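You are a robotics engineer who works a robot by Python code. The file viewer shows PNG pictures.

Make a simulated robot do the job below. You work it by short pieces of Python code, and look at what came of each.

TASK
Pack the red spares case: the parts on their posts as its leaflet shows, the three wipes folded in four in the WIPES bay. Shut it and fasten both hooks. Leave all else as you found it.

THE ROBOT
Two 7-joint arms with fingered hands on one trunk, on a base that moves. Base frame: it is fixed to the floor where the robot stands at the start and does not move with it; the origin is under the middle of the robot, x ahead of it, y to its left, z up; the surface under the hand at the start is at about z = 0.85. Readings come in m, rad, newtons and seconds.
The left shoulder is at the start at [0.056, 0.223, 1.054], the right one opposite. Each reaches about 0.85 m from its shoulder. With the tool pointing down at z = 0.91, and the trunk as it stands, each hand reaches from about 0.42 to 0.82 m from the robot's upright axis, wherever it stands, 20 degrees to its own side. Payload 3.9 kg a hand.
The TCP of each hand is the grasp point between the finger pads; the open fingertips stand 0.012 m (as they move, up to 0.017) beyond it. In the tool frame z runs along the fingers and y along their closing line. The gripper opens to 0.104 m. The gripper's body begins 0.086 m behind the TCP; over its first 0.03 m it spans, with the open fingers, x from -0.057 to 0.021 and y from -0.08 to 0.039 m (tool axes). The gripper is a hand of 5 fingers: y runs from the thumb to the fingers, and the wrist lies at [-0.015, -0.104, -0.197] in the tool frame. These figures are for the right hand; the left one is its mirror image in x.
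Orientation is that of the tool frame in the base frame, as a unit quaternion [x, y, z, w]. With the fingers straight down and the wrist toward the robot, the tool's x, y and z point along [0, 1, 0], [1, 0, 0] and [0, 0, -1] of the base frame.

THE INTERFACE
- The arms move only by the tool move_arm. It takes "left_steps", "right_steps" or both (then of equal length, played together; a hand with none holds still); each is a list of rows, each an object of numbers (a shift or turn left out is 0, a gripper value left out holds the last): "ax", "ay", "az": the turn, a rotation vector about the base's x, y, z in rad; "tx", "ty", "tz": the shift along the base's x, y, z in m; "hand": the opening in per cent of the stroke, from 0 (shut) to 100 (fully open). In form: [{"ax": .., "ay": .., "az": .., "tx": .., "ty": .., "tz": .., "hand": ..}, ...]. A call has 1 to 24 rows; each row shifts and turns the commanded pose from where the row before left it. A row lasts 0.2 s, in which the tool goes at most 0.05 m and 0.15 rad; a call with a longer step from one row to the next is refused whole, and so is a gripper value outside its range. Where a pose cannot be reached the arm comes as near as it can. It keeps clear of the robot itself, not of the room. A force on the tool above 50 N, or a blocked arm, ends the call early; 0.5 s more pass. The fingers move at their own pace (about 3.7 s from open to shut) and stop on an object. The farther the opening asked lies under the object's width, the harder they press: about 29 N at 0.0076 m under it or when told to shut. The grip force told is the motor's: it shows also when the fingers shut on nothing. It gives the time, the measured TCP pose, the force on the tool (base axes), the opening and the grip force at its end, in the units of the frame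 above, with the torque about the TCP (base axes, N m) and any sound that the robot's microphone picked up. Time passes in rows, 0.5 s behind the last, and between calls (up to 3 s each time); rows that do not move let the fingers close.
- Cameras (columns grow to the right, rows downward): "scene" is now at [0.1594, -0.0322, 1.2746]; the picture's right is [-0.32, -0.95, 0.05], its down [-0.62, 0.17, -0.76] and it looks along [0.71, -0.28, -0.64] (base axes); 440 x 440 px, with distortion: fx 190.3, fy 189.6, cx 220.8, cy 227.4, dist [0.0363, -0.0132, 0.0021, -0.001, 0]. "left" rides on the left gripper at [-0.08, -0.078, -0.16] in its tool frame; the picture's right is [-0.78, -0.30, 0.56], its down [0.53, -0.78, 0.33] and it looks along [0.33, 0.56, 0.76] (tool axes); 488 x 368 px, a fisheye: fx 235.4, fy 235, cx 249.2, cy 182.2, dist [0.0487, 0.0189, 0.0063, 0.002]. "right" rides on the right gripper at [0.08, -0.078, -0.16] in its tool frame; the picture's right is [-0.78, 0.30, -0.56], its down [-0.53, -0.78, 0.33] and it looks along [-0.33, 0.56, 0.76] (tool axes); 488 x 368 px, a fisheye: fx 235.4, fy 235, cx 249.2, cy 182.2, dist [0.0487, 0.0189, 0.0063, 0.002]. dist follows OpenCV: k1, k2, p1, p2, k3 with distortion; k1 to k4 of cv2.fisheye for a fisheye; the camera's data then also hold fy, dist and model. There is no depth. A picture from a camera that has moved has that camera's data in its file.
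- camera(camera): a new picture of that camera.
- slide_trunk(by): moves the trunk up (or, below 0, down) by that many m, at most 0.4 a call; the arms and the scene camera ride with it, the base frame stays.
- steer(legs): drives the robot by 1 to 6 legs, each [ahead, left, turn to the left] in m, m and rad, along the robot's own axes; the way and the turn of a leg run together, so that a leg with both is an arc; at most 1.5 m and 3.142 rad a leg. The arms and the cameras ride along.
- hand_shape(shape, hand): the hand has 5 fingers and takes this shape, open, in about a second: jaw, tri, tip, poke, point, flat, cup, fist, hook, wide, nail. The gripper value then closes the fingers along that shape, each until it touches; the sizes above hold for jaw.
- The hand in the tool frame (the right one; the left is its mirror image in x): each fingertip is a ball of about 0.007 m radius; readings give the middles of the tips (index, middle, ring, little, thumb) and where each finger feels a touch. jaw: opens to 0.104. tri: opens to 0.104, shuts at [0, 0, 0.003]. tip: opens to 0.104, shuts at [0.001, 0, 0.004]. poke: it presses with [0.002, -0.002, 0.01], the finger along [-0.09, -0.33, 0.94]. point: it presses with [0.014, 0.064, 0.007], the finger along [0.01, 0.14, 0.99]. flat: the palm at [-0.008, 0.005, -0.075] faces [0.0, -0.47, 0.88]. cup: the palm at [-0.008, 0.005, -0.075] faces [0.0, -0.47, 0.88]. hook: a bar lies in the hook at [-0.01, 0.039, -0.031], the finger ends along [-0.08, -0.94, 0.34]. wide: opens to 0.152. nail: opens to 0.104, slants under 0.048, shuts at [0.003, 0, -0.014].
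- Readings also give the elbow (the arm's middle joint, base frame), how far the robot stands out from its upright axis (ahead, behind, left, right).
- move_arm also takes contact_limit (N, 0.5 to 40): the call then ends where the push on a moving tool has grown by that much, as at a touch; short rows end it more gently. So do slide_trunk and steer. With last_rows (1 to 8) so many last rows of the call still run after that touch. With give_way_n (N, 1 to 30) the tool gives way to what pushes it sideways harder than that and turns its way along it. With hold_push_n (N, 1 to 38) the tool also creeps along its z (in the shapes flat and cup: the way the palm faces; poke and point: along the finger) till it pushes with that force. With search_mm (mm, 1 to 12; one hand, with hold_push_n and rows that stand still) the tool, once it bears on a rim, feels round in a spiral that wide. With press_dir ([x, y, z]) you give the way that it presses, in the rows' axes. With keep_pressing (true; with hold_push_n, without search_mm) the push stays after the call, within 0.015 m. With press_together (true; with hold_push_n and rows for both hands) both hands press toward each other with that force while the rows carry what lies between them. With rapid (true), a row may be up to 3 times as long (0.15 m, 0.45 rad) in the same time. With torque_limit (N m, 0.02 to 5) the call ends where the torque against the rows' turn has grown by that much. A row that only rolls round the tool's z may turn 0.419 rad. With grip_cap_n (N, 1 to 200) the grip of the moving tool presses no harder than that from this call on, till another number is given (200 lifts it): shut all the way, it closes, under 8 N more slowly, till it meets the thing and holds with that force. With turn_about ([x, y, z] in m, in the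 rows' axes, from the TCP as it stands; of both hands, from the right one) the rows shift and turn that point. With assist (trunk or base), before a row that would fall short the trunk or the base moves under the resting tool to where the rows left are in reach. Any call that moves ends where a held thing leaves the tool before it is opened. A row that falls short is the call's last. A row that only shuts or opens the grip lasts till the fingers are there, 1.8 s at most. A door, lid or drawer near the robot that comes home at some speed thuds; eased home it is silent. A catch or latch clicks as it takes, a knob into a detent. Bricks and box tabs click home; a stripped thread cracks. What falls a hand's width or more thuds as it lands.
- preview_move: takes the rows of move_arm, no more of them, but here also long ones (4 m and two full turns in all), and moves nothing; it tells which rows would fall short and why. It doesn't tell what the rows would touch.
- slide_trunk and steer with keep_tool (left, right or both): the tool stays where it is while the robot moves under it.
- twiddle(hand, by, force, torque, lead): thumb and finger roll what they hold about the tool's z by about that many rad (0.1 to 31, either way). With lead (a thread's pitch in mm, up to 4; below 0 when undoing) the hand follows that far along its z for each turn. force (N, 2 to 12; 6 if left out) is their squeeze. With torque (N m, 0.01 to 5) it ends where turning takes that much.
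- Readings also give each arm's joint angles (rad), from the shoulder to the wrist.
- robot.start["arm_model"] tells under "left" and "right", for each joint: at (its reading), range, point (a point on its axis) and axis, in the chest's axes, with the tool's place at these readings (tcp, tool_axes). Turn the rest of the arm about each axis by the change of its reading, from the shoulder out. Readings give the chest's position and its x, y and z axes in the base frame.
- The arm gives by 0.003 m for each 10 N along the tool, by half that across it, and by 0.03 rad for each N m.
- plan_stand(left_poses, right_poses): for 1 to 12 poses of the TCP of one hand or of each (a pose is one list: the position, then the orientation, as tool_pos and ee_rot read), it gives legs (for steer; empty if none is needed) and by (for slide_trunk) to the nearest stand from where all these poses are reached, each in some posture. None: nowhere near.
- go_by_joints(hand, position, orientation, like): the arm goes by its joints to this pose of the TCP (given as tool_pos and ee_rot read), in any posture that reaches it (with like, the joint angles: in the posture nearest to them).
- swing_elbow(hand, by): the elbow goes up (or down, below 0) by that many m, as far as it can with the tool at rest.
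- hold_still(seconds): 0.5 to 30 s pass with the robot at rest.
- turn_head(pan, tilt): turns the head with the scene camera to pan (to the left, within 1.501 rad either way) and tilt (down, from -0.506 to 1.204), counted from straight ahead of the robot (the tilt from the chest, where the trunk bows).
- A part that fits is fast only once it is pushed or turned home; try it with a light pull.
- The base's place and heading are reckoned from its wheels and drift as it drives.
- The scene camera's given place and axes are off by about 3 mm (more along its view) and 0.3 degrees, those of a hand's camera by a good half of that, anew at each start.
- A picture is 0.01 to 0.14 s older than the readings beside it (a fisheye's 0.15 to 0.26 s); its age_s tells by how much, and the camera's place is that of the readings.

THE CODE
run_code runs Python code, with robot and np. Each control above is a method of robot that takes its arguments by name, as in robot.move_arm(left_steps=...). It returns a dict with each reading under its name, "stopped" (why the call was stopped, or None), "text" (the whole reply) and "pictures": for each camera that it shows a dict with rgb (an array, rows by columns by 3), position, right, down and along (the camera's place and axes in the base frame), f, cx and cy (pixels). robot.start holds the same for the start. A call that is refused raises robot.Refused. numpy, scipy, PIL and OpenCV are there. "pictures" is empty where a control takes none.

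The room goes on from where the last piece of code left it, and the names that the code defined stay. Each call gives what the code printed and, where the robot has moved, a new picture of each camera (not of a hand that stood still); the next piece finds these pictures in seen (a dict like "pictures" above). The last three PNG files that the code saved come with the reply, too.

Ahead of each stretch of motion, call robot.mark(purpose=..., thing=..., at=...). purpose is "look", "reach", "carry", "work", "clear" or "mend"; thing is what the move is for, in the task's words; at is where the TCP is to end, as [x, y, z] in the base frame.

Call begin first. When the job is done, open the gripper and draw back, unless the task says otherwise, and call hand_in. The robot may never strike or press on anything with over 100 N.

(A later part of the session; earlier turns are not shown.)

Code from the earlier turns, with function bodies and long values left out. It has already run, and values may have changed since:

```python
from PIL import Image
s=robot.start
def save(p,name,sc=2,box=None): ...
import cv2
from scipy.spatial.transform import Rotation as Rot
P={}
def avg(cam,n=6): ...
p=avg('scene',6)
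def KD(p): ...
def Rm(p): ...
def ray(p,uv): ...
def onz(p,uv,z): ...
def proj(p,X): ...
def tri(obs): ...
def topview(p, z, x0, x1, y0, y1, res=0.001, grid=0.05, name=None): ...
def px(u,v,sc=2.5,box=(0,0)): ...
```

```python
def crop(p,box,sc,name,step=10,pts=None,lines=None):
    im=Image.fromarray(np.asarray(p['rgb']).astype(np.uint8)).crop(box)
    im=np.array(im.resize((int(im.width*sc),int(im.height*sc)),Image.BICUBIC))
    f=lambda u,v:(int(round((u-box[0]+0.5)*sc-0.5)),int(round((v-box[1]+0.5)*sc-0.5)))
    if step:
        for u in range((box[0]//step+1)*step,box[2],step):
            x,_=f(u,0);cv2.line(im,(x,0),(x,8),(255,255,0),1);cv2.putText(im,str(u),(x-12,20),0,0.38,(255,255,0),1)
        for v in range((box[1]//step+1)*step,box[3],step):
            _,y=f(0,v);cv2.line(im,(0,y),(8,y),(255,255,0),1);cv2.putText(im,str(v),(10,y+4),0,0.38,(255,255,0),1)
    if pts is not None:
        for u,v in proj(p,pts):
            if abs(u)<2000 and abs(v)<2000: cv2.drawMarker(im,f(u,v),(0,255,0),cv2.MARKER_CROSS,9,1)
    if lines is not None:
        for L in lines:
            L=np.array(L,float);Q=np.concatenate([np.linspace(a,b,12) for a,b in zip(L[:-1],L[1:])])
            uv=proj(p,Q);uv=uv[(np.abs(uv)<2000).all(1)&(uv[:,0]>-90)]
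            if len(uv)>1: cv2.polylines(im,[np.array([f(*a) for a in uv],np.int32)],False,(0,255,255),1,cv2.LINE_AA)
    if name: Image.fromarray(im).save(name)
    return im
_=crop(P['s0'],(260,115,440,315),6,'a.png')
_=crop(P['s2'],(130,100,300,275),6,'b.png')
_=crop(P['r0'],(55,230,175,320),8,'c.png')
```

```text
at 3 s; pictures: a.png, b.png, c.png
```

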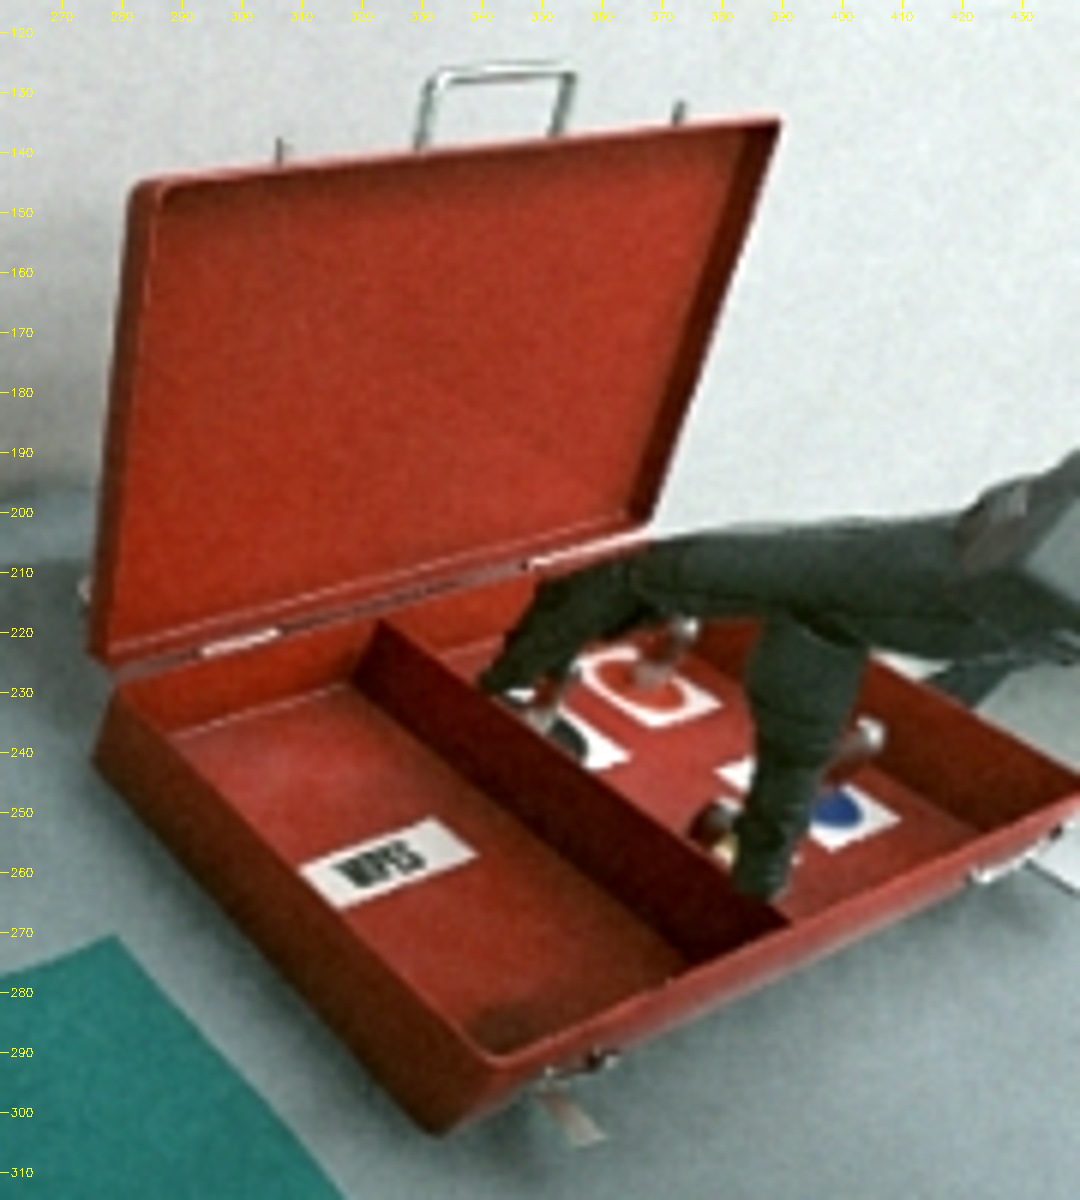

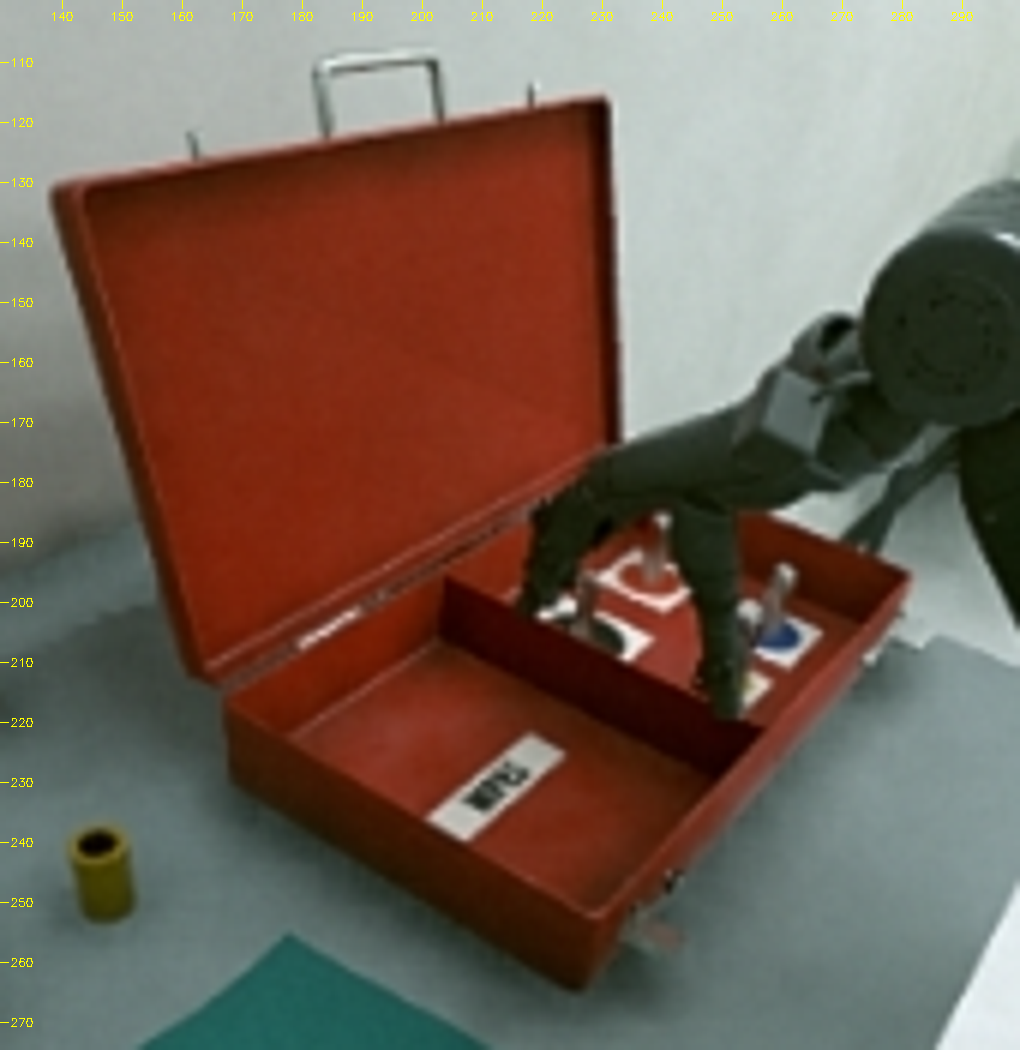

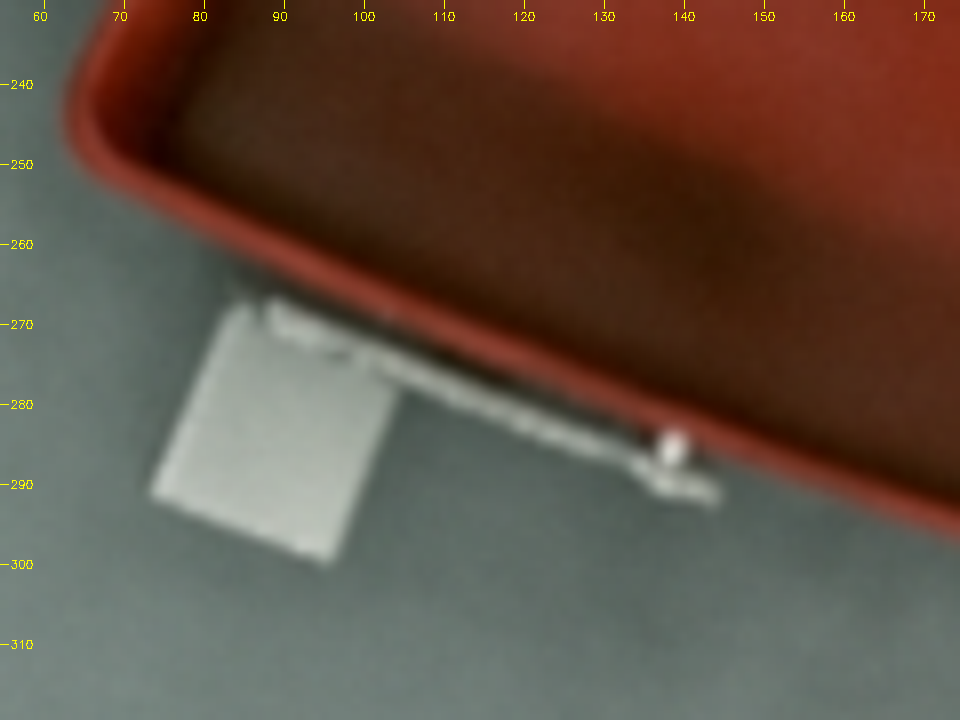

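```python
A=lambda u,v:px(u,v,6,(260,115));B=lambda u,v:px(u,v,6,(130,100));C=lambda u,v:px(u,v,2.5)
print('FL top',tri([(P['s0'],A(497,1062)),(P['s2'],B(595,918)),(P['r0'],C(163,615))]))
print('BL top',tri([(P['s0'],A(115,688)),(P['s2'],B(226,703)),(P['r0'],C(433,190)),(P['l0'],C(1168,238))]))
print('FL bot',onz(P['s0'],A(435,1136),.853),onz(P['s2'],B(577,992),.853))
print('BL bot',onz(P['s0'],A(92,757),.853),onz(P['s2'],B(230,776),.853),onz(P['l0'],C(1155,287),.853))
print('div front',tri([(P['s0'],A(792,925)),(P['s2'],B(763,728)),(P['r0'],C(622,788))]))
print('lid TR',tri([(P['s0'],A(780,120)),(P['s2'],B(607,97)),(P['r0'],C(1192,347))]))
print('lid BL',tri([(P['s0'],A(110,668)),(P['s2'],B(212,686)),(P['r0'],C(447,172)),(P['l0'],C(1160,226))]))
print('handle R',tri([(P['s0'],A(572,70)),(P['s2'],B(435,60)),(P['r0'],C(1143,125))]))
print('pin R',tri([(P['s0'],A(682,100)),(P['s2'],B(531,82)),(P['r0'],C(1173,258))]))
print('label c1',tri([(P['s0'],A(481,853)),(P['s2'],B(566,753)),(P['r0'],C(548,558))]))
print('label c2',tri([(P['s0'],A(436,816)),(P['s2'],B(532,733)),(P['r0'],C(561,515))]))
print('blue pad',tri([(P['s0'],A(900,817)),(P['s2'],B(823,633)),(P['r0'],C(828,773))]))
print('FR top',onz(P['s2'],B(911,573),.905))
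print('div back',onz(P['s2'],B(446,573),.9),onz(P['s0'],A(380,620),.9))
print('redb',onz(P['l0'],C(1117,126),.866))
```

```text
FL top (array([ 0.2855, -0.3748,  0.9106]), [array([0.1, 0.3]), array([ 0.2, -0.1]), array([ 0.2, -1. ])])
BL top (array([ 0.5051, -0.3563,  0.9116]), [array([1.1, 0.1]), array([ 0.1, -0.2]), array([ 1.2, -1. ]), array([-1.9,  2.1])])
FL bot [ 0.2875 -0.3788  0.853 ] [ 0.2885 -0.3786  0.853 ]
BL bot [ 0.5152 -0.3614  0.853 ] [ 0.5137 -0.3617  0.853 ] [ 0.5077 -0.3651  0.853 ]
div front (array([ 0.3019, -0.553 ,  0.9075]), [array([ 1. , -0.3]), array([0.7, 0.4]), array([-0.9, -3.4])])
lid TR (array([ 0.6068, -0.7565,  1.1326]), [array([ 0.2, -0.1]), array([-0.1,  0. ]), array([0. , 0.1])])
lid BL (array([ 0.513 , -0.3558,  0.9181]), [array([0.8, 0.1]), array([ 0.4, -0.3]), array([ 0.3, -0.6]), array([-2.1,  1.2])])
handle R (array([ 0.6069, -0.5945,  1.1602]), [array([0.2, 0.2]), array([-0.1, -0.3]), array([-0.3,  0.1])])
pin R (array([ 0.6126, -0.6854,  1.1435]), [array([ 0.3, -0.1]), array([-0., -0.]), array([-0.3, -0. ])])
label c1 (array([ 0.3944, -0.5042,  0.8621]), [array([0.2, 0.4]), array([ 0.2, -0. ]), array([ 0.3, -1.2])])
label c2 (array([ 0.4194, -0.502 ,  0.8623]), [array([0.7, 0.6]), array([-0.2,  0.1]), array([ 0.7, -1.4])])
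blue pad (array([ 0.3525, -0.7398,  0.8627]), [array([0.8, 0.4]), array([ 0. , -0.1]), array([-0.4, -1.1])])
FR top [ 0.3234 -0.7878  0.905 ]
div back [ 0.5311 -0.5471  0.9   ] [ 0.5291 -0.5428  0.9   ]
redb [ 0.6281 -0.4484  0.866 ]
at 3 s; pictures: none, as the robot has not moved
```

```python
from scipy.optimize import least_squares
AM=robot.start['arm_model']
def fk_chest(h,q):
    m=AM[h];R=np.eye(3);t=np.zeros(3);pts=[]
    for i in range(7):
        p=np.array(m['point'][i]);a=np.array(m['axis'][i]);a=a/np.linalg.norm(a)
        pts.append(R@p+t)
        Ri=Rot.from_rotvec(a*(q[i]-m['at'][i])).as_matrix()
        t=R@(p-Ri@p)+t;R=R@Ri
    return R@np.array(m['tcp'])+t,R@np.array(m['tool_axes']).T,np.array(pts)
def chest(r): return np.array(r['chest position']),np.array(r['chest axes']).T
def fk(h,q,ch):
    p,R,pts=fk_chest(h,q);c,Rc=ch
    return c+Rc@p,Rc@R,c+pts@Rc.T
for h in ('left','right'):
    p,R,pts=fk(h,s[h+'_joint angles'],chest(s));print(h,p,s[h+'_tool_pos']);print(R);print(pts)
print('leaflet BR',onz(P['s1'],px(743,750),.855),'BL',onz(P['s1'],px(348,668),.855))
print('leaflet TR', tri([(P['l0'],C(480,295)),(P['s1'],px(790,410))]))
R0=np.array([[0,1,0],[1,0,0],[0,0,-1.]]).T
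def Ry(yaw,pitch=0,roll=0):
    # yaw about base z; pitch>0 tips the fingers forward (away from the wrist side); roll about the forward axis
    return Rot.from_euler('ZYX',[yaw,-pitch,roll],degrees=True).as_matrix()@R0
def Q(R): return list(Rot.from_matrix(R).as_quat())
def pose(p,R): return [float(a) for a in list(p)+Q(R)]
rp=[pose((0.62,-0.154,0.865),Ry(0)),pose((0.662,-0.286,0.865),Ry(0)),pose((0.486,-0.165,0.865),Ry(0)),pose((0.47,-0.61,0.87),Ry(0)),pose((0.48,-0.72,0.87),Ry(0)),pose((0.38,-0.71,0.87),Ry(0)),pose((0.36,-0.6,0.89),Ry(0)),pose((0.68,-0.72,0.865),Ry(0))]
print(robot.plan_stand(right_poses=rp))
```

```text
left [ 0.4335 -0.0403  1.091 ] [0.4345, -0.0427, 1.0903]
[[ 0.0012  1.     -0.0014]
 [ 1.     -0.0012 -0.0014]
 [-0.0014 -0.0014 -1.    ]]
[[ 0.0563  0.1535  1.0545]
 [ 0.0564  0.2231  1.0544]
 [ 0.1337  0.2445  1.1112]
 [ 0.3165  0.2751  1.2476]
 [ 0.3315  0.1798  1.269 ]
 [ 0.3294 -0.0249  1.2885]
 [ 0.3624 -0.025   1.2445]]
right [ 0.3597 -0.4878  0.9614] [0.3605, -0.49, 0.9595]
[[-0.0003  1.     -0.    ]
 [ 1.      0.0004  0.0014]
 [ 0.0014 -0.     -1.    ]]
[[ 0.0563 -0.1535  1.0544]
 [ 0.0563 -0.223   1.0545]
 [ 0.0501 -0.3131  1.0156]
 [ 0.0498 -0.5296  0.9375]
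 [ 0.1194 -0.5341  1.0075]
 [ 0.2553 -0.5031  1.1586]
 [ 0.2884 -0.5031  1.1147]]
leaflet BR [ 0.4248 -0.0352  0.855 ] BL [0.3923 0.3837 0.855 ]
leaflet TR (array([ 0.5939, -0.0167,  1.1048]), [array([-1. , -0.4]), array([0.1, 0.6])])
{'stopped': None, 'text': 'legs: [[0.0, -0.225, 0.0], [0.0, 0.0, 0.524]]\nby: 0.0', 'legs': [[0.0, -0.225, 0.0], [0.0, 0.0, 0.524]], 'by': 0.0, 'pictures': {}}
at 3 s; pictures: scene
```

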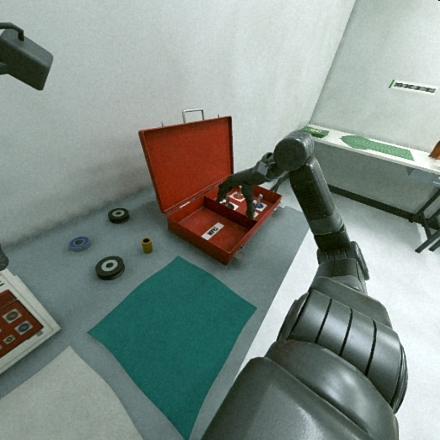

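```python
def ik(h,p,R,ch,q0,w=0.02):
    rg=np.array(AM[h]['range']);q0=np.clip(np.array(q0,float),rg[:,0]+0.03,rg[:,1]-0.03)
    def f(q):
        pp,RR,_=fk(h,q,ch)
        return np.r_[(pp-p)*10,Rot.from_matrix(RR@R.T).as_rotvec()*2,w*(q-q0)]
    o=least_squares(f,q0,bounds=(rg[:,0]+0.02,rg[:,1]-0.02),max_nfev=60)
    e=f(o.x);mar=np.minimum(o.x-rg[:,0],rg[:,1]-o.x)
    return o.x,np.linalg.norm(e[:3])/10,np.linalg.norm(e[3:6])/2,mar
c0,Rc0=chest(s)
qR=s['right_joint angles']
tg={'blue1':(0.62,-0.154,0.865),'sh2':(0.662,-0.286,0.865),'sh1':(0.486,-0.165,0.865),'pb':(0.47,-0.61,0.87),'pr':(0.48,-0.72,0.87),'pbl':(0.38,-0.71,0.87),'py':(0.36,-0.6,0.89),'far':(0.68,-0.72,0.865)}
for bx,by,dz in [(0,-0.25,0),(0,-0.25,0.1),(-0.05,-0.25,0.1),(0,-0.33,0.1)]:
    ch=(c0+[bx,by,dz],Rc0);print(bx,by,dz)
    for k,t in tg.items():
        for yaw in (0,25):
            q,e,er,mar=ik('right',np.array(t),Ry(yaw),ch,qR)
            print('  ',k,yaw,np.round(q,2),'err %.3f %.2f'%(e,er),'elbow',np.round(fk('right',q,ch)[2][3],2))
```

```text
0 -0.25 0
   blue1 0 [ 1.21 -0.32 -0.61  1.15 -0.01 -1.66  0.68] err 0.000 0.00 elbow [ 0.33 -0.36  0.92]
   blue1 25 [ 1.19 -0.25 -0.54  1.2   0.23 -1.55  0.25] err 0.000 0.00 elbow [ 0.33 -0.38  0.91]
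   sh2 0 [ 1.18 -0.07 -0.48  1.28  0.11 -1.64  0.49] err 0.000 0.00 elbow [ 0.34 -0.44  0.9 ]
   sh2 25 [ 1.19 -0.02 -0.42  1.26  0.39 -1.55  0.05] err 0.000 0.00 elbow [ 0.35 -0.46  0.9 ]
   sh1 0 [ 1.22 -0.06 -1.02  1.74  0.35 -1.99  1.14] err 0.000 0.00 elbow [ 0.34 -0.44  0.9 ]
   sh1 25 [ 0.98 -0.15 -0.72  1.8   0.23 -1.88  0.47] err 0.000 0.00 elbow [ 0.3  -0.41  0.84]
   pb 0 [-0.6   1.74  0.73  2.12  1.2  -0.99  0.82] err 0.000 0.00 elbow [ 0.12 -0.79  1.09]
   pb 25 [ 0.57  0.88  0.11  1.98  1.15 -1.65 -0.07] err 0.000 0.00 elbow [ 0.16 -0.73  0.87]
   pr 0 [ 0.45  1.03  0.21  1.84  1.04 -1.54  0.13] err 0.000 0.00 elbow [ 0.12 -0.76  0.9 ]
   pr 25 [ 0.55  1.    0.22  1.67  1.27 -1.6  -0.38] err 0.000 0.00 elbow [ 0.14 -0.75  0.9 ]
   pbl 0 [-0.08  1.    0.74  2.16  1.16 -1.58  0.16] err 0.000 0.00 elbow [ 0.03 -0.76  0.89]
   pbl 25 [-0.02  1.02  0.72  1.99  1.42 -1.59 -0.32] err 0.000 0.00 elbow [ 0.04 -0.76  0.89]
   py 0 [ 0.02  1.14  0.54  2.47  1.15 -1.62  0.62] err 0.000 0.00 elbow [ 0.05 -0.78  0.93]
   py 25 [ 0.    1.09  0.61  2.33  1.41 -1.55  0.09] err 0.000 0.00 elbow [ 0.05 -0.77  0.91]
   far 0 [ 1.25  0.57 -0.09  0.93  0.56 -1.41 -0.27] err 0.000 0.00 elbow [ 0.31 -0.65  0.94]
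   far 25 [ 1.43  0.55 -0.04  0.57  0.7  -1.45 -0.85] err 0.000 0.00 elbow [ 0.33 -0.64  0.99]
0 -0.25 0.1
   blue1 0 [ 1.02 -0.32 -0.61  1.1  -0.13 -1.46  0.69] err 0.000 0.00 elbow [ 0.3  -0.36  0.97]
   blue1 25 [ 1.01 -0.25 -0.54  1.15  0.14 -1.35  0.21] err 0.000 0.00 elbow [ 0.3  -0.38  0.96]
   sh2 0 [ 1.   -0.08 -0.47  1.23  0.02 -1.44  0.48] err 0.000 0.00 elbow [ 0.31 -0.44  0.95]
   sh2 25 [ 1.01 -0.03 -0.41  1.21  0.32 -1.36 -0.  ] err 0.000 0.00 elbow [ 0.31 -0.46  0.95]
   sh1 0 [ 0.75 -0.2  -0.82  1.7  -0.19 -1.8   0.78] err 0.000 0.00 elbow [ 0.24 -0.39  0.9 ]
   sh1 25 [ 0.73 -0.13 -0.73  1.76  0.08 -1.65  0.38] err 0.000 0.00 elbow [ 0.24 -0.42  0.89]
   pb 0 [ 0.31  0.74  0.08  2.07  0.68 -1.5   0.28] err 0.000 0.00 elbow [ 0.11 -0.7   0.92]
   pb 25 [ 0.33  0.8   0.12  1.94  1.02 -1.44 -0.2 ] err 0.000 0.00 elbow [ 0.11 -0.71  0.93]
   pr 0 [ 0.26  0.88  0.24  1.81  0.9  -1.35  0.03] err 0.000 0.00 elbow [ 0.1  -0.73  0.95]
   pr 25 [ 0.35  0.88  0.25  1.63  1.18 -1.42 -0.51] err 0.000 0.00 elbow [ 0.11 -0.73  0.96]
   pbl 0 [-0.18  0.81  0.62  2.11  0.97 -1.38  0.04] err 0.000 0.00 elbow [-0.   -0.72  0.95]
   pbl 25 [-0.12  0.86  0.62  1.95  1.28 -1.42 -0.47] err 0.000 0.00 elbow [ 0.01 -0.73  0.95]
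   py 0 [-0.12  0.81  0.41  2.44  0.8  -1.53  0.39] err 0.000 0.00 elbow [ 0.01 -0.72  0.94]
   py 25 [-0.15  0.86  0.5   2.31  1.16 -1.42 -0.1 ] err 0.000 0.00 elbow [ 0.01 -0.73  0.95]
   far 0 [ 1.09  0.53 -0.05  0.87  0.56 -1.22 -0.32] err 0.000 0.00 elbow [ 0.3  -0.64  1.  ]
   far 25 [ 1.31  0.52  0.02  0.46  0.71 -1.27 -0.97] err 0.000 0.00 elbow [ 0.32 -0.64  1.06]
-0.05 -0.25 0.1
   blue1 0 [ 1.19 -0.37 -0.52  0.76 -0.11 -1.28  0.66] err 0.000 0.00 elbow [ 0.27 -0.34  1.01]
   blue1 25 [ 1.16 -0.31 -0.44  0.82  0.15 -1.19  0.12] err 0.000 0.00 elbow [ 0.28 -0.36  1.  ]
   sh2 0 [ 1.16 -0.14 -0.41  0.9   0.02 -1.27  0.43] err 0.000 0.00 elbow [ 0.29 -0.42  0.99]
   sh2 25 [ 1.17 -0.09 -0.34  0.86  0.31 -1.21 -0.11] err 0.000 0.00 elbow [ 0.29 -0.44  1.  ]
   sh1 0 [ 0.83 -0.23 -0.74  1.52 -0.15 -1.69  0.74] err 0.000 0.00 elbow [ 0.21 -0.39  0.92]
   sh1 25 [ 0.82 -0.16 -0.66  1.57  0.11 -1.55  0.32] err 0.000 0.00 elbow [ 0.21 -0.41  0.91]
   pb 0 [ 0.49  0.67 -0.01  1.9   0.63 -1.51  0.21] err 0.000 0.00 elbow [ 0.11 -0.68  0.92]
   pb 25 [ 0.52  0.71  0.03  1.76  0.95 -1.47 -0.27] err 0.000 0.00 elbow [ 0.11 -0.69  0.93]
   pr 0 [ 0.49  0.8   0.12  1.63  0.81 -1.38 -0.04] err 0.000 0.00 elbow [ 0.1  -0.71  0.95]
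   pr 25 [ 0.59  0.8   0.13  1.45  1.08 -1.46 -0.57] err 0.000 0.00 elbow [ 0.12 -0.71  0.96]
   pbl 0 [ 0.01  0.9   0.41  1.98  0.94 -1.34  0.09] err 0.000 0.00 elbow [-0.01 -0.73  0.96]
   pbl 25 [ 0.08  0.92  0.41  1.82  1.25 -1.39 -0.45] err 0.000 0.00 elbow [ 0.01 -0.74  0.96]
   py 0 [ 0.11  0.83  0.22  2.3   0.76 -1.54  0.39] err 0.000 0.00 elbow [ 0.01 -0.72  0.94]
   py 25 [ 0.09  0.9   0.28  2.17  1.12 -1.42 -0.08] err 0.000 0.00 elbow [ 0.01 -0.73  0.95]
   far 0 [ 1.47  0.43 -0.03  0.19  0.44 -0.93 -0.52] err 0.001 0.01 elbow [ 0.3  -0.61  1.1 ]
   far 25 [ 1.49  0.47 -0.06  0.13  0.72 -1.03 -1.06] err 0.017 0.09 elbow [ 0.29 -0.62  1.1 ]
0 -0.33 0.1
   blue1 0 [ 1.36 -0.38 -1.16  0.71  0.38 -1.29  1.05] err 0.000 0.00 elbow [ 0.34 -0.41  1.05]
   blue1 25 [ 1.17 -0.38 -0.7   0.83  0.19 -1.21  0.37] err 0.000 0.00 elbow [ 0.32 -0.42  1.01]
   sh2 0 [ 1.08 -0.24 -0.53  1.03 -0.07 -1.38  0.58] err 0.000 0.00 elbow [ 0.32 -0.46  0.98]
   sh2 25 [ 1.07 -0.19 -0.45  1.05  0.21 -1.29  0.08] err 0.000 0.00 elbow [ 0.32 -0.48  0.97]
   sh1 0 [ 0.82 -0.38 -0.88  1.42 -0.23 -1.73  0.89] err 0.000 0.00 elbow [ 0.25 -0.42  0.93]
   sh1 25 [ 0.8  -0.3  -0.82  1.52 -0.   -1.58  0.47] err 0.000 0.00 elbow [ 0.25 -0.44  0.91]
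   pb 0 [ 0.41  0.59 -0.1   2.17  0.49 -1.64  0.4 ] err 0.000 0.00 elbow [ 0.14 -0.73  0.89]
   pb 25 [ 0.41  0.67 -0.04  2.07  0.85 -1.52 -0.03] err 0.000 0.00 elbow [ 0.14 -0.75  0.91]
   pr 0 [ 0.31  0.78  0.12  1.99  0.74 -1.46  0.21] err 0.000 0.00 elbow [ 0.11 -0.78  0.93]
   pr 25 [ 0.35  0.81  0.15  1.84  1.07 -1.43 -0.29] err 0.000 0.00 elbow [ 0.12 -0.79  0.94]
   pbl 0 [-0.12  0.8   0.42  2.31  0.81 -1.44  0.28] err 0.000 0.00 elbow [ 0.01 -0.79  0.94]
   pbl 25 [-0.12  0.85  0.47  2.17  1.16 -1.38 -0.22] err 0.000 0.00 elbow [ 0.02 -0.81  0.95]
   py 0 [ 0.18  0.74  0.03  2.49  0.64 -1.73  0.56] err 0.012 0.05 elbow [ 0.08 -0.77  0.91]
   py 25 [ 0.04  0.82  0.18  2.46  0.95 -1.5   0.16] err 0.000 0.00 elbow [ 0.05 -0.8   0.93]
   far 0 [ 1.    0.45 -0.11  1.1   0.48 -1.29 -0.11] err 0.000 0.00 elbow [ 0.29 -0.69  0.97]
   far 25 [ 1.11  0.46 -0.07  0.87  0.74 -1.34 -0.68] err 0.000 0.00 elbow [ 0.31 -0.7   1.  ]
at 3 s; pictures: none, as the robot has not moved
```

```python
def show(r,h=None):
    keys=['time','stopped']
    for hh in (('left','right') if h is None else (h,)):
        keys+=[hh+k for k in ('_tool_pos','_ee_rot','_force','_grip_width','_gripper_force','_joint angles','_elbow')]
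    print({k:r.get(k) for k in keys})
    std=('time','left_','right_','trunk travel','robot x','stands out','chest','head pan')
    for l in r['text'].split('\n'):
        if not l.startswith(std) or 'touch' in l: print('  >>',l)
robot.mark(purpose='reach',thing='blue bearing',at=[0.36,-0.49,1.13])
r=robot.slide_trunk(by=0.17);print(r['text'])
r=robot.turn_head(pan=-0.3,tilt=0.8)
P['s3']=avg('scene',4);save(P['s3'],'a.png',2.5)
```

```text
time: 6.0
left_tool_pos: [0.4346, -0.0435, 1.2595]
left_ee_rot: [0.707, 0.707, -0.001, 0.002]
left_force: [-0.2, 0.1, 0.2]
left_torque: [-0.01, -0.02, 0.0]
left_grip_width: 0.1037
left_gripper_force: 0.1
left_shape: jaw
left_fingertips: [[-0.0057, 0.0575, 0.0035], [0.011, 0.0594, 0.0033], [0.0282, 0.0601, 0.0005], [0.0426, 0.0575, -0.0191], [-0.0006, -0.0586, 0.0012]]
left_joint angles: [2.101, 0.206, -1.463, 1.639, -1.686, 1.656, -1.717]
left_elbow: [0.293, 0.271, 1.398]
right_tool_pos: [0.3607, -0.4899, 1.1288]
right_ee_rot: [0.707, 0.707, 0.0, 0.0]
right_force: [0.0, 0.0, -0.2]
right_torque: [0.0, -0.01, 0.0]
right_grip_width: 0.1037
right_gripper_force: 0.1
right_shape: jaw
right_fingertips: [[0.0057, 0.058, 0.0031], [-0.011, 0.0589, 0.0042], [-0.0281, 0.0593, -0.0001], [-0.0432, 0.0564, -0.0192], [0.0, -0.0592, 0.0026]]
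right_joint angles: [0.126, 1.147, 0.602, 1.972, 1.243, -1.738, 0.143]
right_elbow: [0.043, -0.526, 1.113]
trunk travel left (down, up): [-0.348, 0.043]
robot x, y, heading: [0.0017, 0.0039, -0.0]
stands out: [0.51, 0.34, 0.32, 0.6]
chest position: [-0.027, -0.0029, 1.2342]
chest axes: [[1.0, 0.0, -0.0085], [0.0, 1.0, 0.0023], [0.0085, -0.0023, 1.0]]
head pan, tilt: [-0.901, 0.6]
at 7 s; pictures: scene, right, left, a.png
```

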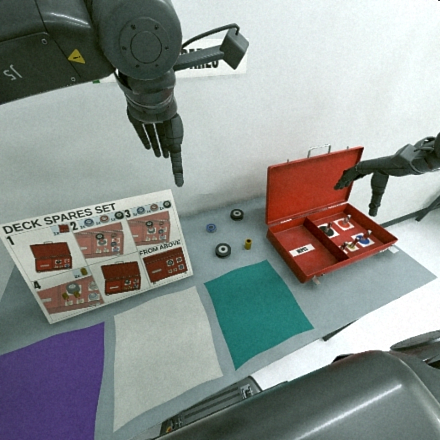

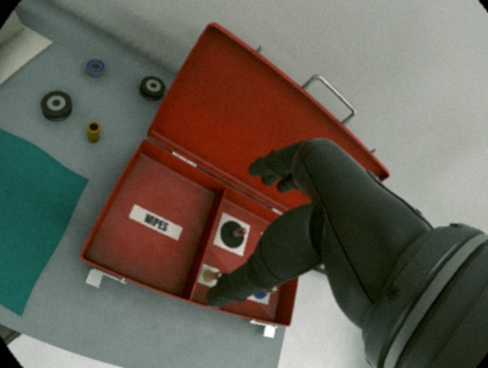

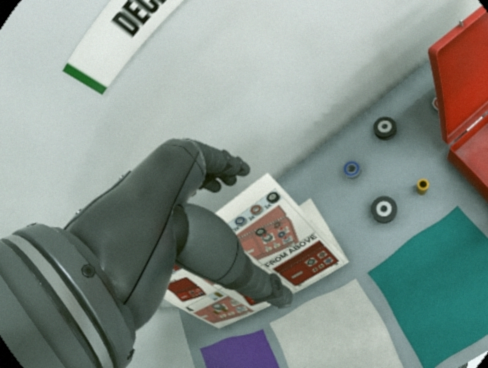

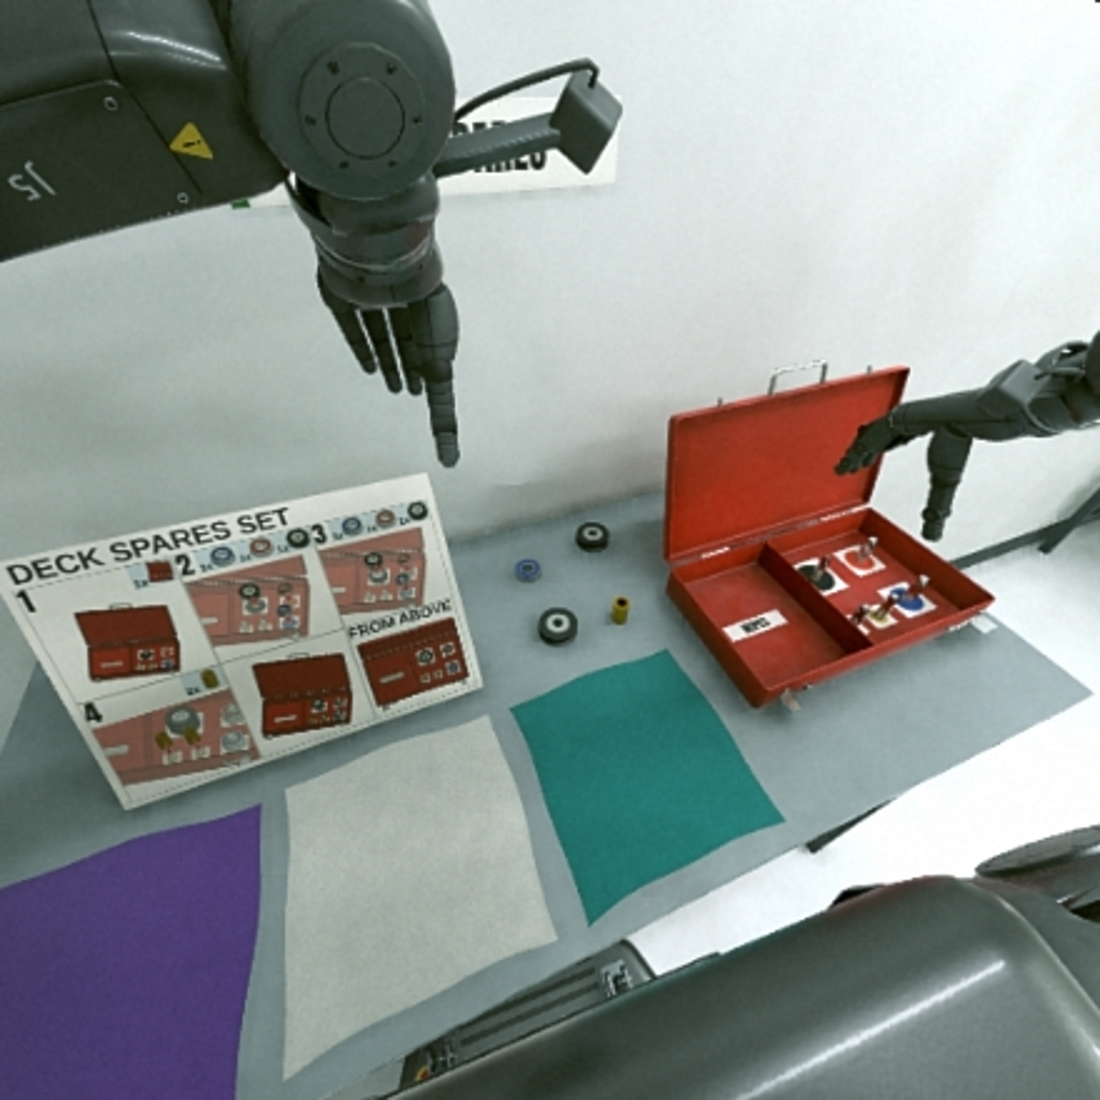

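```python
P['r1']=avg('right',4);P['l1']=avg('left',3)
print('leg foot',onz(P['s3'],C(810,850),0.0),'leg at edge ray',[onz(P['s3'],C(890,802),z) for z in (0,0.2,0.3,0.4)])
print('base corner',[onz(P['s3'],C(630,942),z) for z in (0.15,0.25,0.35)])
print('table corner',onz(P['s3'],C(1093,692),0.853))
print('wall line',onz(P['s3'],C(500,535),0.853),onz(P['s3'],C(660,492),0.853))
c1,Rc1=chest(r);qR=r['right_joint angles']
for bx,by,dz in [(0,-0.25,0),(0.04,-0.25,0),(0.04,-0.33,0)]:
    ch=(c1+[bx,by,dz],Rc1);print(bx,by,dz)
    for k,t in tg.items():
        for yaw in (0,):
            q,e,er,mar=ik('right',np.array(t),Ry(yaw),ch,qR)
            print('  ',k,yaw,np.round(q,2),'err %.3f %.2f'%(e,er),'elbow',np.round(fk('right',q,ch)[2][3],2))
_=crop(P['s3'],(300,195,410,295),10,'a.png')
_=crop(P['r1'],(170,180,310,345),7,'b.png')
```

```text
leg foot [ 0.207  -0.7852  0.    ] leg at edge ray [array([ 0.2442, -1.08  ,  0.    ]), array([ 0.2204, -0.9344,  0.2   ]), array([ 0.2084, -0.8616,  0.3   ]), array([ 0.1965, -0.7888,  0.4   ])]
base corner [array([ 0.1584, -0.2269,  0.15  ]), array([ 0.1517, -0.2115,  0.25  ]), array([ 0.145 , -0.1961,  0.35  ])]
table corner [ 0.1792 -0.8311  0.853 ]
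wall line [ 0.7291 -0.1272  0.853 ] [ 0.7615 -0.4693  0.853 ]
0 -0.25 0
   blue1 0 [ 0.97 -0.37 -0.61  0.61 -0.11 -1.08  0.74] err 0.000 0.00 elbow [ 0.27 -0.35  1.08]
   sh2 0 [ 0.93 -0.13 -0.48  0.78  0.02 -1.08  0.49] err 0.000 0.00 elbow [ 0.28 -0.42  1.05]
   sh1 0 [ 0.57 -0.19 -0.79  1.43 -0.19 -1.5   0.8 ] err 0.000 0.00 elbow [ 0.19 -0.4   0.97]
   pb 0 [ 0.19  0.63 -0.04  1.82  0.56 -1.29  0.18] err 0.000 0.00 elbow [ 0.08 -0.67  0.98]
   pr 0 [ 0.22  0.74  0.09  1.55  0.78 -1.19 -0.09] err 0.000 0.00 elbow [ 0.08 -0.7   1.  ]
   pbl 0 [-0.2   0.74  0.36  1.89  0.82 -1.2  -0.04] err 0.000 0.00 elbow [-0.02 -0.7   1.  ]
   py 0 [-0.2   0.68  0.19  2.22  0.6  -1.35  0.27] err 0.000 0.00 elbow [-0.02 -0.68  0.98]
   far 0 [ 1.2   0.42 -0.11  0.14  0.6  -0.76 -0.59] err 0.008 0.03 elbow [ 0.3  -0.61  1.14]
0.04 -0.25 0
   blue1 0 [ 0.81 -0.3  -0.67  0.93 -0.14 -1.25  0.76] err 0.000 0.00 elbow [ 0.29 -0.36  1.03]
   sh2 0 [ 0.78 -0.07 -0.52  1.08  0.   -1.23  0.52] err 0.000 0.00 elbow [ 0.29 -0.44  1.01]
   sh1 0 [ 0.49 -0.16 -0.85  1.57 -0.23 -1.58  0.83] err 0.000 0.00 elbow [ 0.21 -0.41  0.96]
   pb 0 [ 0.04  0.66  0.03  1.95  0.57 -1.29  0.21] err 0.000 0.00 elbow [ 0.08 -0.67  0.98]
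   pr 0 [ 0.05  0.77  0.19  1.69  0.81 -1.18 -0.06] err 0.000 0.00 elbow [ 0.08 -0.71  1.  ]
   pbl 0 [-0.33  0.67  0.5   2.    0.84 -1.22 -0.09] err 0.000 0.00 elbow [-0.02 -0.69  0.99]
   py 0 [-0.36  0.63  0.3   2.32  0.6  -1.34  0.23] err 0.000 0.00 elbow [-0.02 -0.67  0.98]
   far 0 [ 0.92  0.5  -0.1   0.65  0.62 -0.99 -0.4 ] err 0.000 0.00 elbow [ 0.29 -0.63  1.07]
0.04 -0.33 0
   blue1 0 [ 1.21 -0.38 -1.53  0.57  0.62 -1.04  1.2 ] err 0.006 0.03 elbow [ 0.33 -0.41  1.13]
   sh2 0 [ 0.88 -0.24 -0.58  0.85 -0.08 -1.16  0.65] err 0.000 0.00 elbow [ 0.3  -0.47  1.04]
   sh1 0 [ 0.58 -0.34 -0.92  1.29 -0.27 -1.53  0.95] err 0.000 0.00 elbow [ 0.23 -0.43  0.99]
   pb 0 [ 0.11  0.55 -0.14  2.05  0.38 -1.39  0.36] err 0.000 0.00 elbow [ 0.1  -0.72  0.96]
   pr 0 [ 0.06  0.69  0.07  1.87  0.64 -1.26  0.14] err 0.000 0.00 elbow [ 0.09 -0.76  0.98]
   pbl 0 [-0.32  0.64  0.31  2.18  0.65 -1.26  0.15] err 0.000 0.00 elbow [-0.01 -0.75  0.98]
   py 0 [-0.23  0.6  -0.01  2.43  0.36 -1.45  0.45] err 0.000 0.00 elbow [ 0.01 -0.74  0.97]
   far 0 [ 0.79  0.43 -0.17  0.94  0.51 -1.07 -0.15] err 0.000 0.00 elbow [ 0.28 -0.69  1.04]
at 7 s; pictures: a.png, b.png
```

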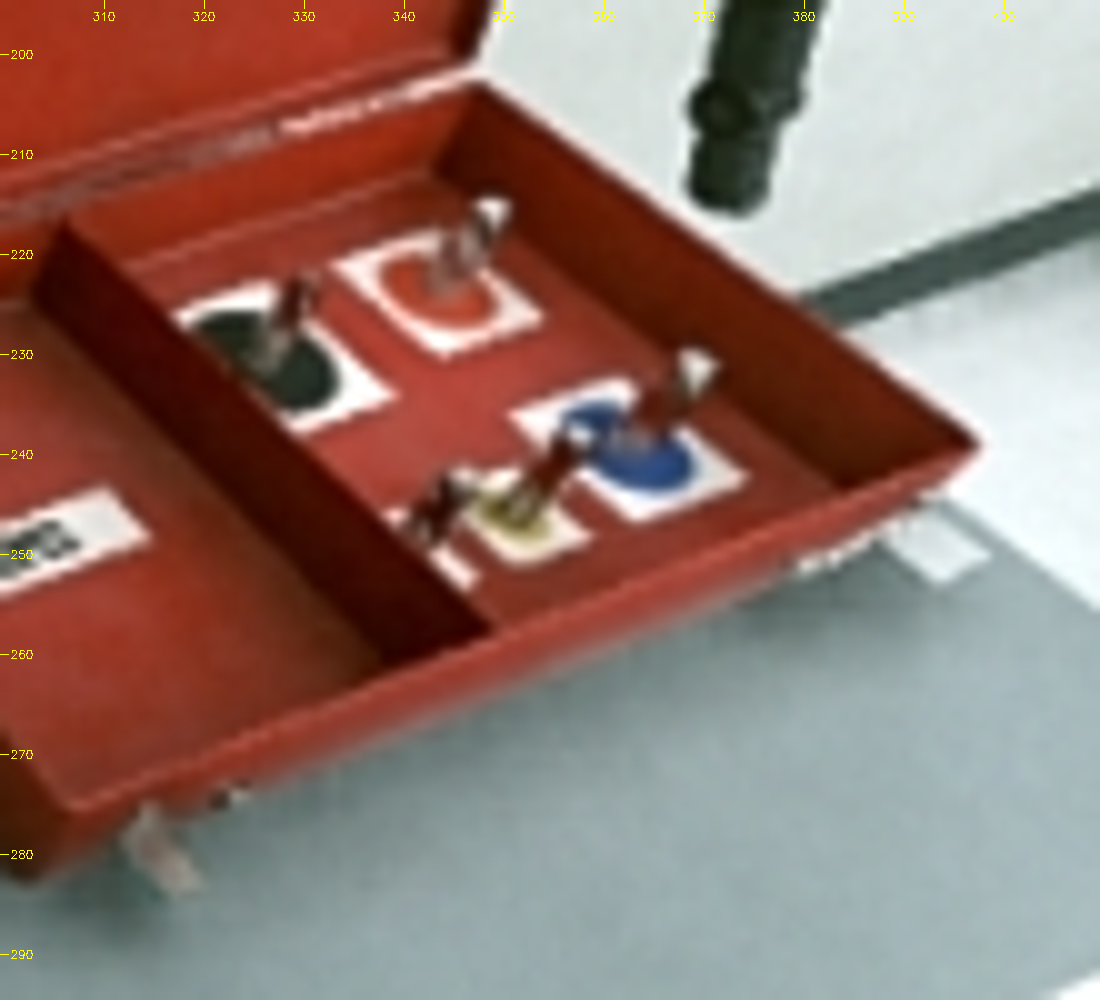

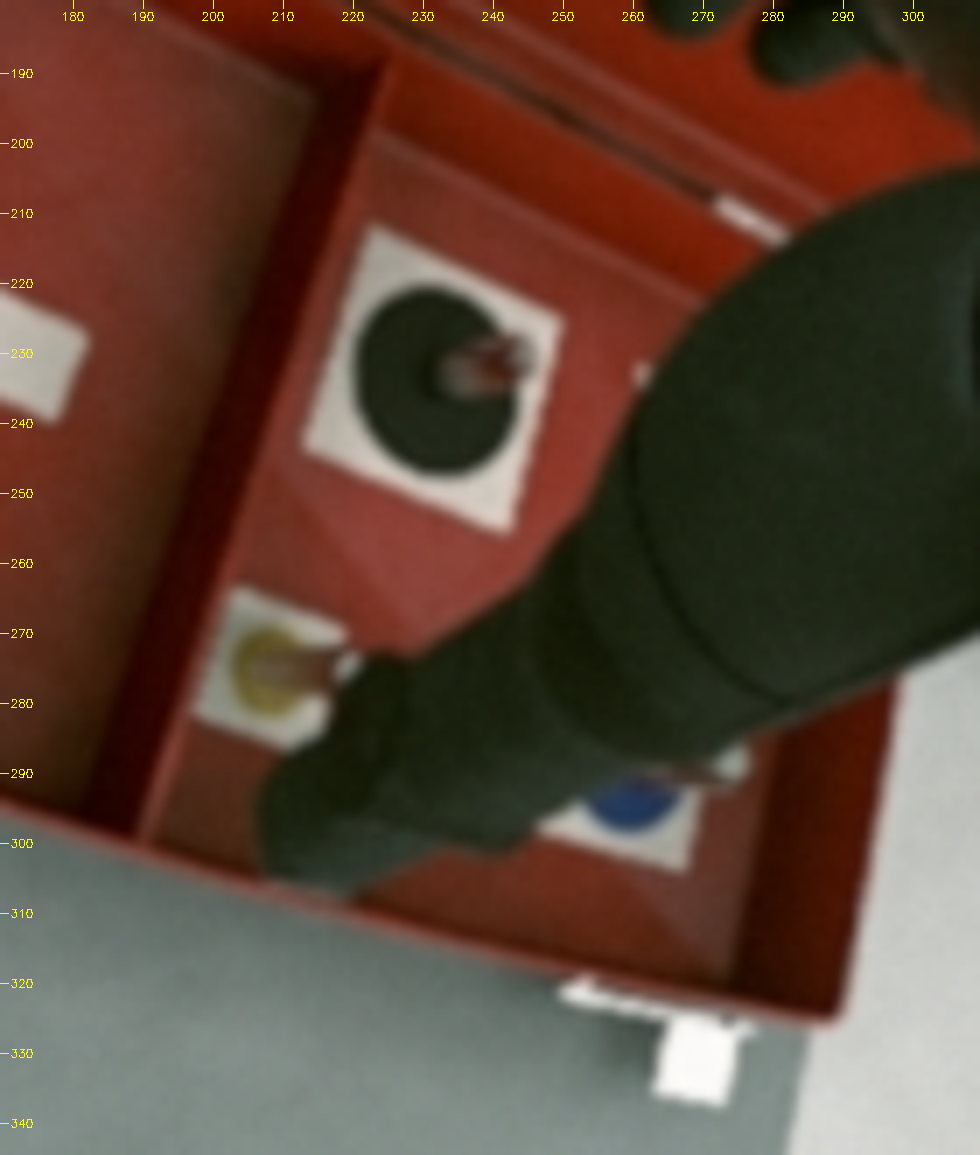

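```python
qL=r['left_joint angles']
tL=np.array([0.33,0.33,1.17])
best=[]
for g in ([0.1,0.5,-0.3,2.0,-0.5,-1.6,-0.2],[0.3,0.3,0,2.0,0,-1.8,0],[0.1,0.8,-0.6,2.0,-1.0,-1.6,-0.2]):
    q,e,er,mar=ik('left',tL,Ry(0),(c1,Rc1),g);print(np.round(q,2),e,er,fk('left',q,(c1,Rc1))[2][3]);best.append(q)
for t in np.linspace(0,1,11):
    q=np.array(qL)*(1-t)+best[0]*t;p,R,pts=fk('left',q,(c1,Rc1));print(round(t,1),p,pts[3],pts[5])
print(robot.preview_move(left_steps=[dict(tx=-0.1,ty=0.37,tz=-0.09)])['text'])
```

```text
[ 0.73  1.12  0.06  2.35  1.33 -1.99  0.74] 5.852819760201127e-05 0.00021900219262020897 [0.1213 0.5175 1.1409]
[ 0.73  1.12  0.06  2.35  1.33 -1.99  0.74] 4.928709524188135e-05 0.00022206702000252695 [0.1213 0.5175 1.1409]
[ 0.73  1.12  0.06  2.35  1.33 -1.99  0.74] 6.170254057135725e-05 0.00018843903379149344 [0.1214 0.5175 1.1409]
0.0 [ 0.4338 -0.0407  1.261 ] [0.292  0.27   1.3989] [ 0.3289 -0.0249  1.458 ]
0.1 [ 0.3603 -0.1206  1.2793] [0.3053 0.2999 1.3596] [0.3357 0.0142 1.4562]
0.2 [ 0.3044 -0.1472  1.3733] [0.3105 0.3295 1.319 ] [0.3425 0.0589 1.4515]
0.3 [ 0.303  -0.1073  1.4901] [0.3073 0.3585 1.2787] [0.3468 0.107  1.443 ]
0.4 [ 0.3552 -0.0178  1.5713] [0.2961 0.3867 1.2407] [0.3466 0.1563 1.431 ]
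0.5 [0.4315 0.088  1.5846] [0.2774 0.4135 1.2067] [0.3401 0.2041 1.4166]
0.6 [0.4957 0.1798 1.5317] [0.2524 0.4388 1.1783] [0.3268 0.2479 1.4016]
0.7 [0.5213 0.2432 1.4368] [0.2225 0.4621 1.1569] [0.3071 0.2854 1.3881]
0.8 [0.498  0.2804 1.3297] [0.1893 0.4832 1.1432] [0.2822 0.3148 1.3774]
0.9 [0.4298 0.3044 1.2351] [0.155  0.5017 1.1379] [0.2543 0.3348 1.3705]
1.0 [0.33 0.33 1.17] [0.1213 0.5175 1.1409] [0.2255 0.345  1.3672]
every row is in reach
left fingertips at the last pose, as now bent (base frame): [[0.392, 0.322, 1.168], [0.393, 0.339, 1.167], [0.394, 0.356, 1.171], [0.391, 0.371, 1.19], [0.275, 0.328, 1.169]]
at 7 s; pictures: scene
```

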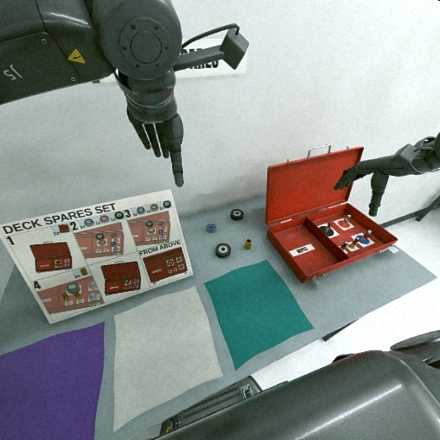

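```python
tL=np.array([0.36,0.33,1.10])
q,e,er,mar=ik('left',tL,Ry(0),(c1,Rc1),[0.3,0.7,0.0,2.0,0.8,-1.7,0.4]);print(q,e,er)
for t in np.linspace(0,1,11):
    qq=np.array(qL)*(1-t)+q*t;p,R,pts=fk('left',qq,(c1,Rc1));print(round(t,1),p,p+R@[0,0.07,0.01],pts[3])
robot.mark(purpose='clear',thing='left hand out of the work area',at=list(tL))
try:
    r=robot.go_by_joints(hand='left',position=list(tL),orientation=Q(Ry(0)),like=list(q));show(r)
except robot.Refused as ex: print('refused',ex)
```

```text
[ 0.477   0.8717  0.1511  2.3537  1.0033 -1.9871  0.5414] 1.2152403571566666e-05 2.802510580751415e-05
0.0 [ 0.4338 -0.0407  1.261 ] [ 0.5038 -0.0406  1.2512] [0.292  0.27   1.3989]
0.1 [ 0.3589 -0.1287  1.2711] [ 0.42   -0.1468  1.2406] [0.31   0.2921 1.3529]
0.2 [ 0.3002 -0.162   1.3584] [ 0.3429 -0.2002  1.3169] [0.3191 0.3143 1.3049]
0.3 [ 0.2987 -0.127   1.4717] [ 0.3183 -0.184   1.4347] [0.3189 0.3365 1.2568]
0.4 [ 0.3557 -0.0392  1.5509] [ 0.3566 -0.1079  1.5344] [0.3097 0.3585 1.2105]
0.5 [0.4408 0.0696 1.56  ] [0.4358 0.0002 1.5729] [0.2921 0.3801 1.1678]
0.6 [0.5146 0.1685 1.4987] [0.5194 0.1096 1.5376] [0.267  0.4011 1.1304]
0.7 [0.5476 0.2402 1.3923] [0.5739 0.1982 1.4427] [0.2358 0.4213 1.0998]
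0.8 [0.5284 0.2836 1.2738] [0.5787 0.2587 1.317 ] [0.2003 0.4405 1.0771]
0.9 [0.4612 0.3088 1.1706] [0.5281 0.2978 1.1908] [0.1623 0.4585 1.0628]
1.0 [0.36 0.33 1.1 ] [0.43 0.33 1.09] [0.1239 0.4752 1.0573]
{'time': 12.5, 'stopped': None, 'left_tool_pos': [0.3595, 0.3296, 1.1], 'left_ee_rot': [0.706, 0.708, 0.0, 0.0], 'left_force': [0.3, 0.0, -0.4], 'left_grip_width': 0.1037, 'left_gripper_force': 0.1, 'left_joint angles': [0.426, 1.161, 0.044, 2.356, 1.145, -1.716, 0.7], 'left_elbow': [0.083, 0.524, 1.124], 'right_tool_pos': [0.3594, -0.4896, 1.1304], 'right_ee_rot': [0.707, 0.707, 0.0, 0.001], 'right_force': [0.0, -0.2, 0.0], 'right_grip_width': 0.1037, 'right_gripper_force': 0.1, 'right_joint angles': [0.124, 1.145, 0.606, 1.967, 1.243, -1.738, 0.138], 'right_elbow': [0.043, -0.526, 1.113]}
at 13 s; pictures: scene, left
```

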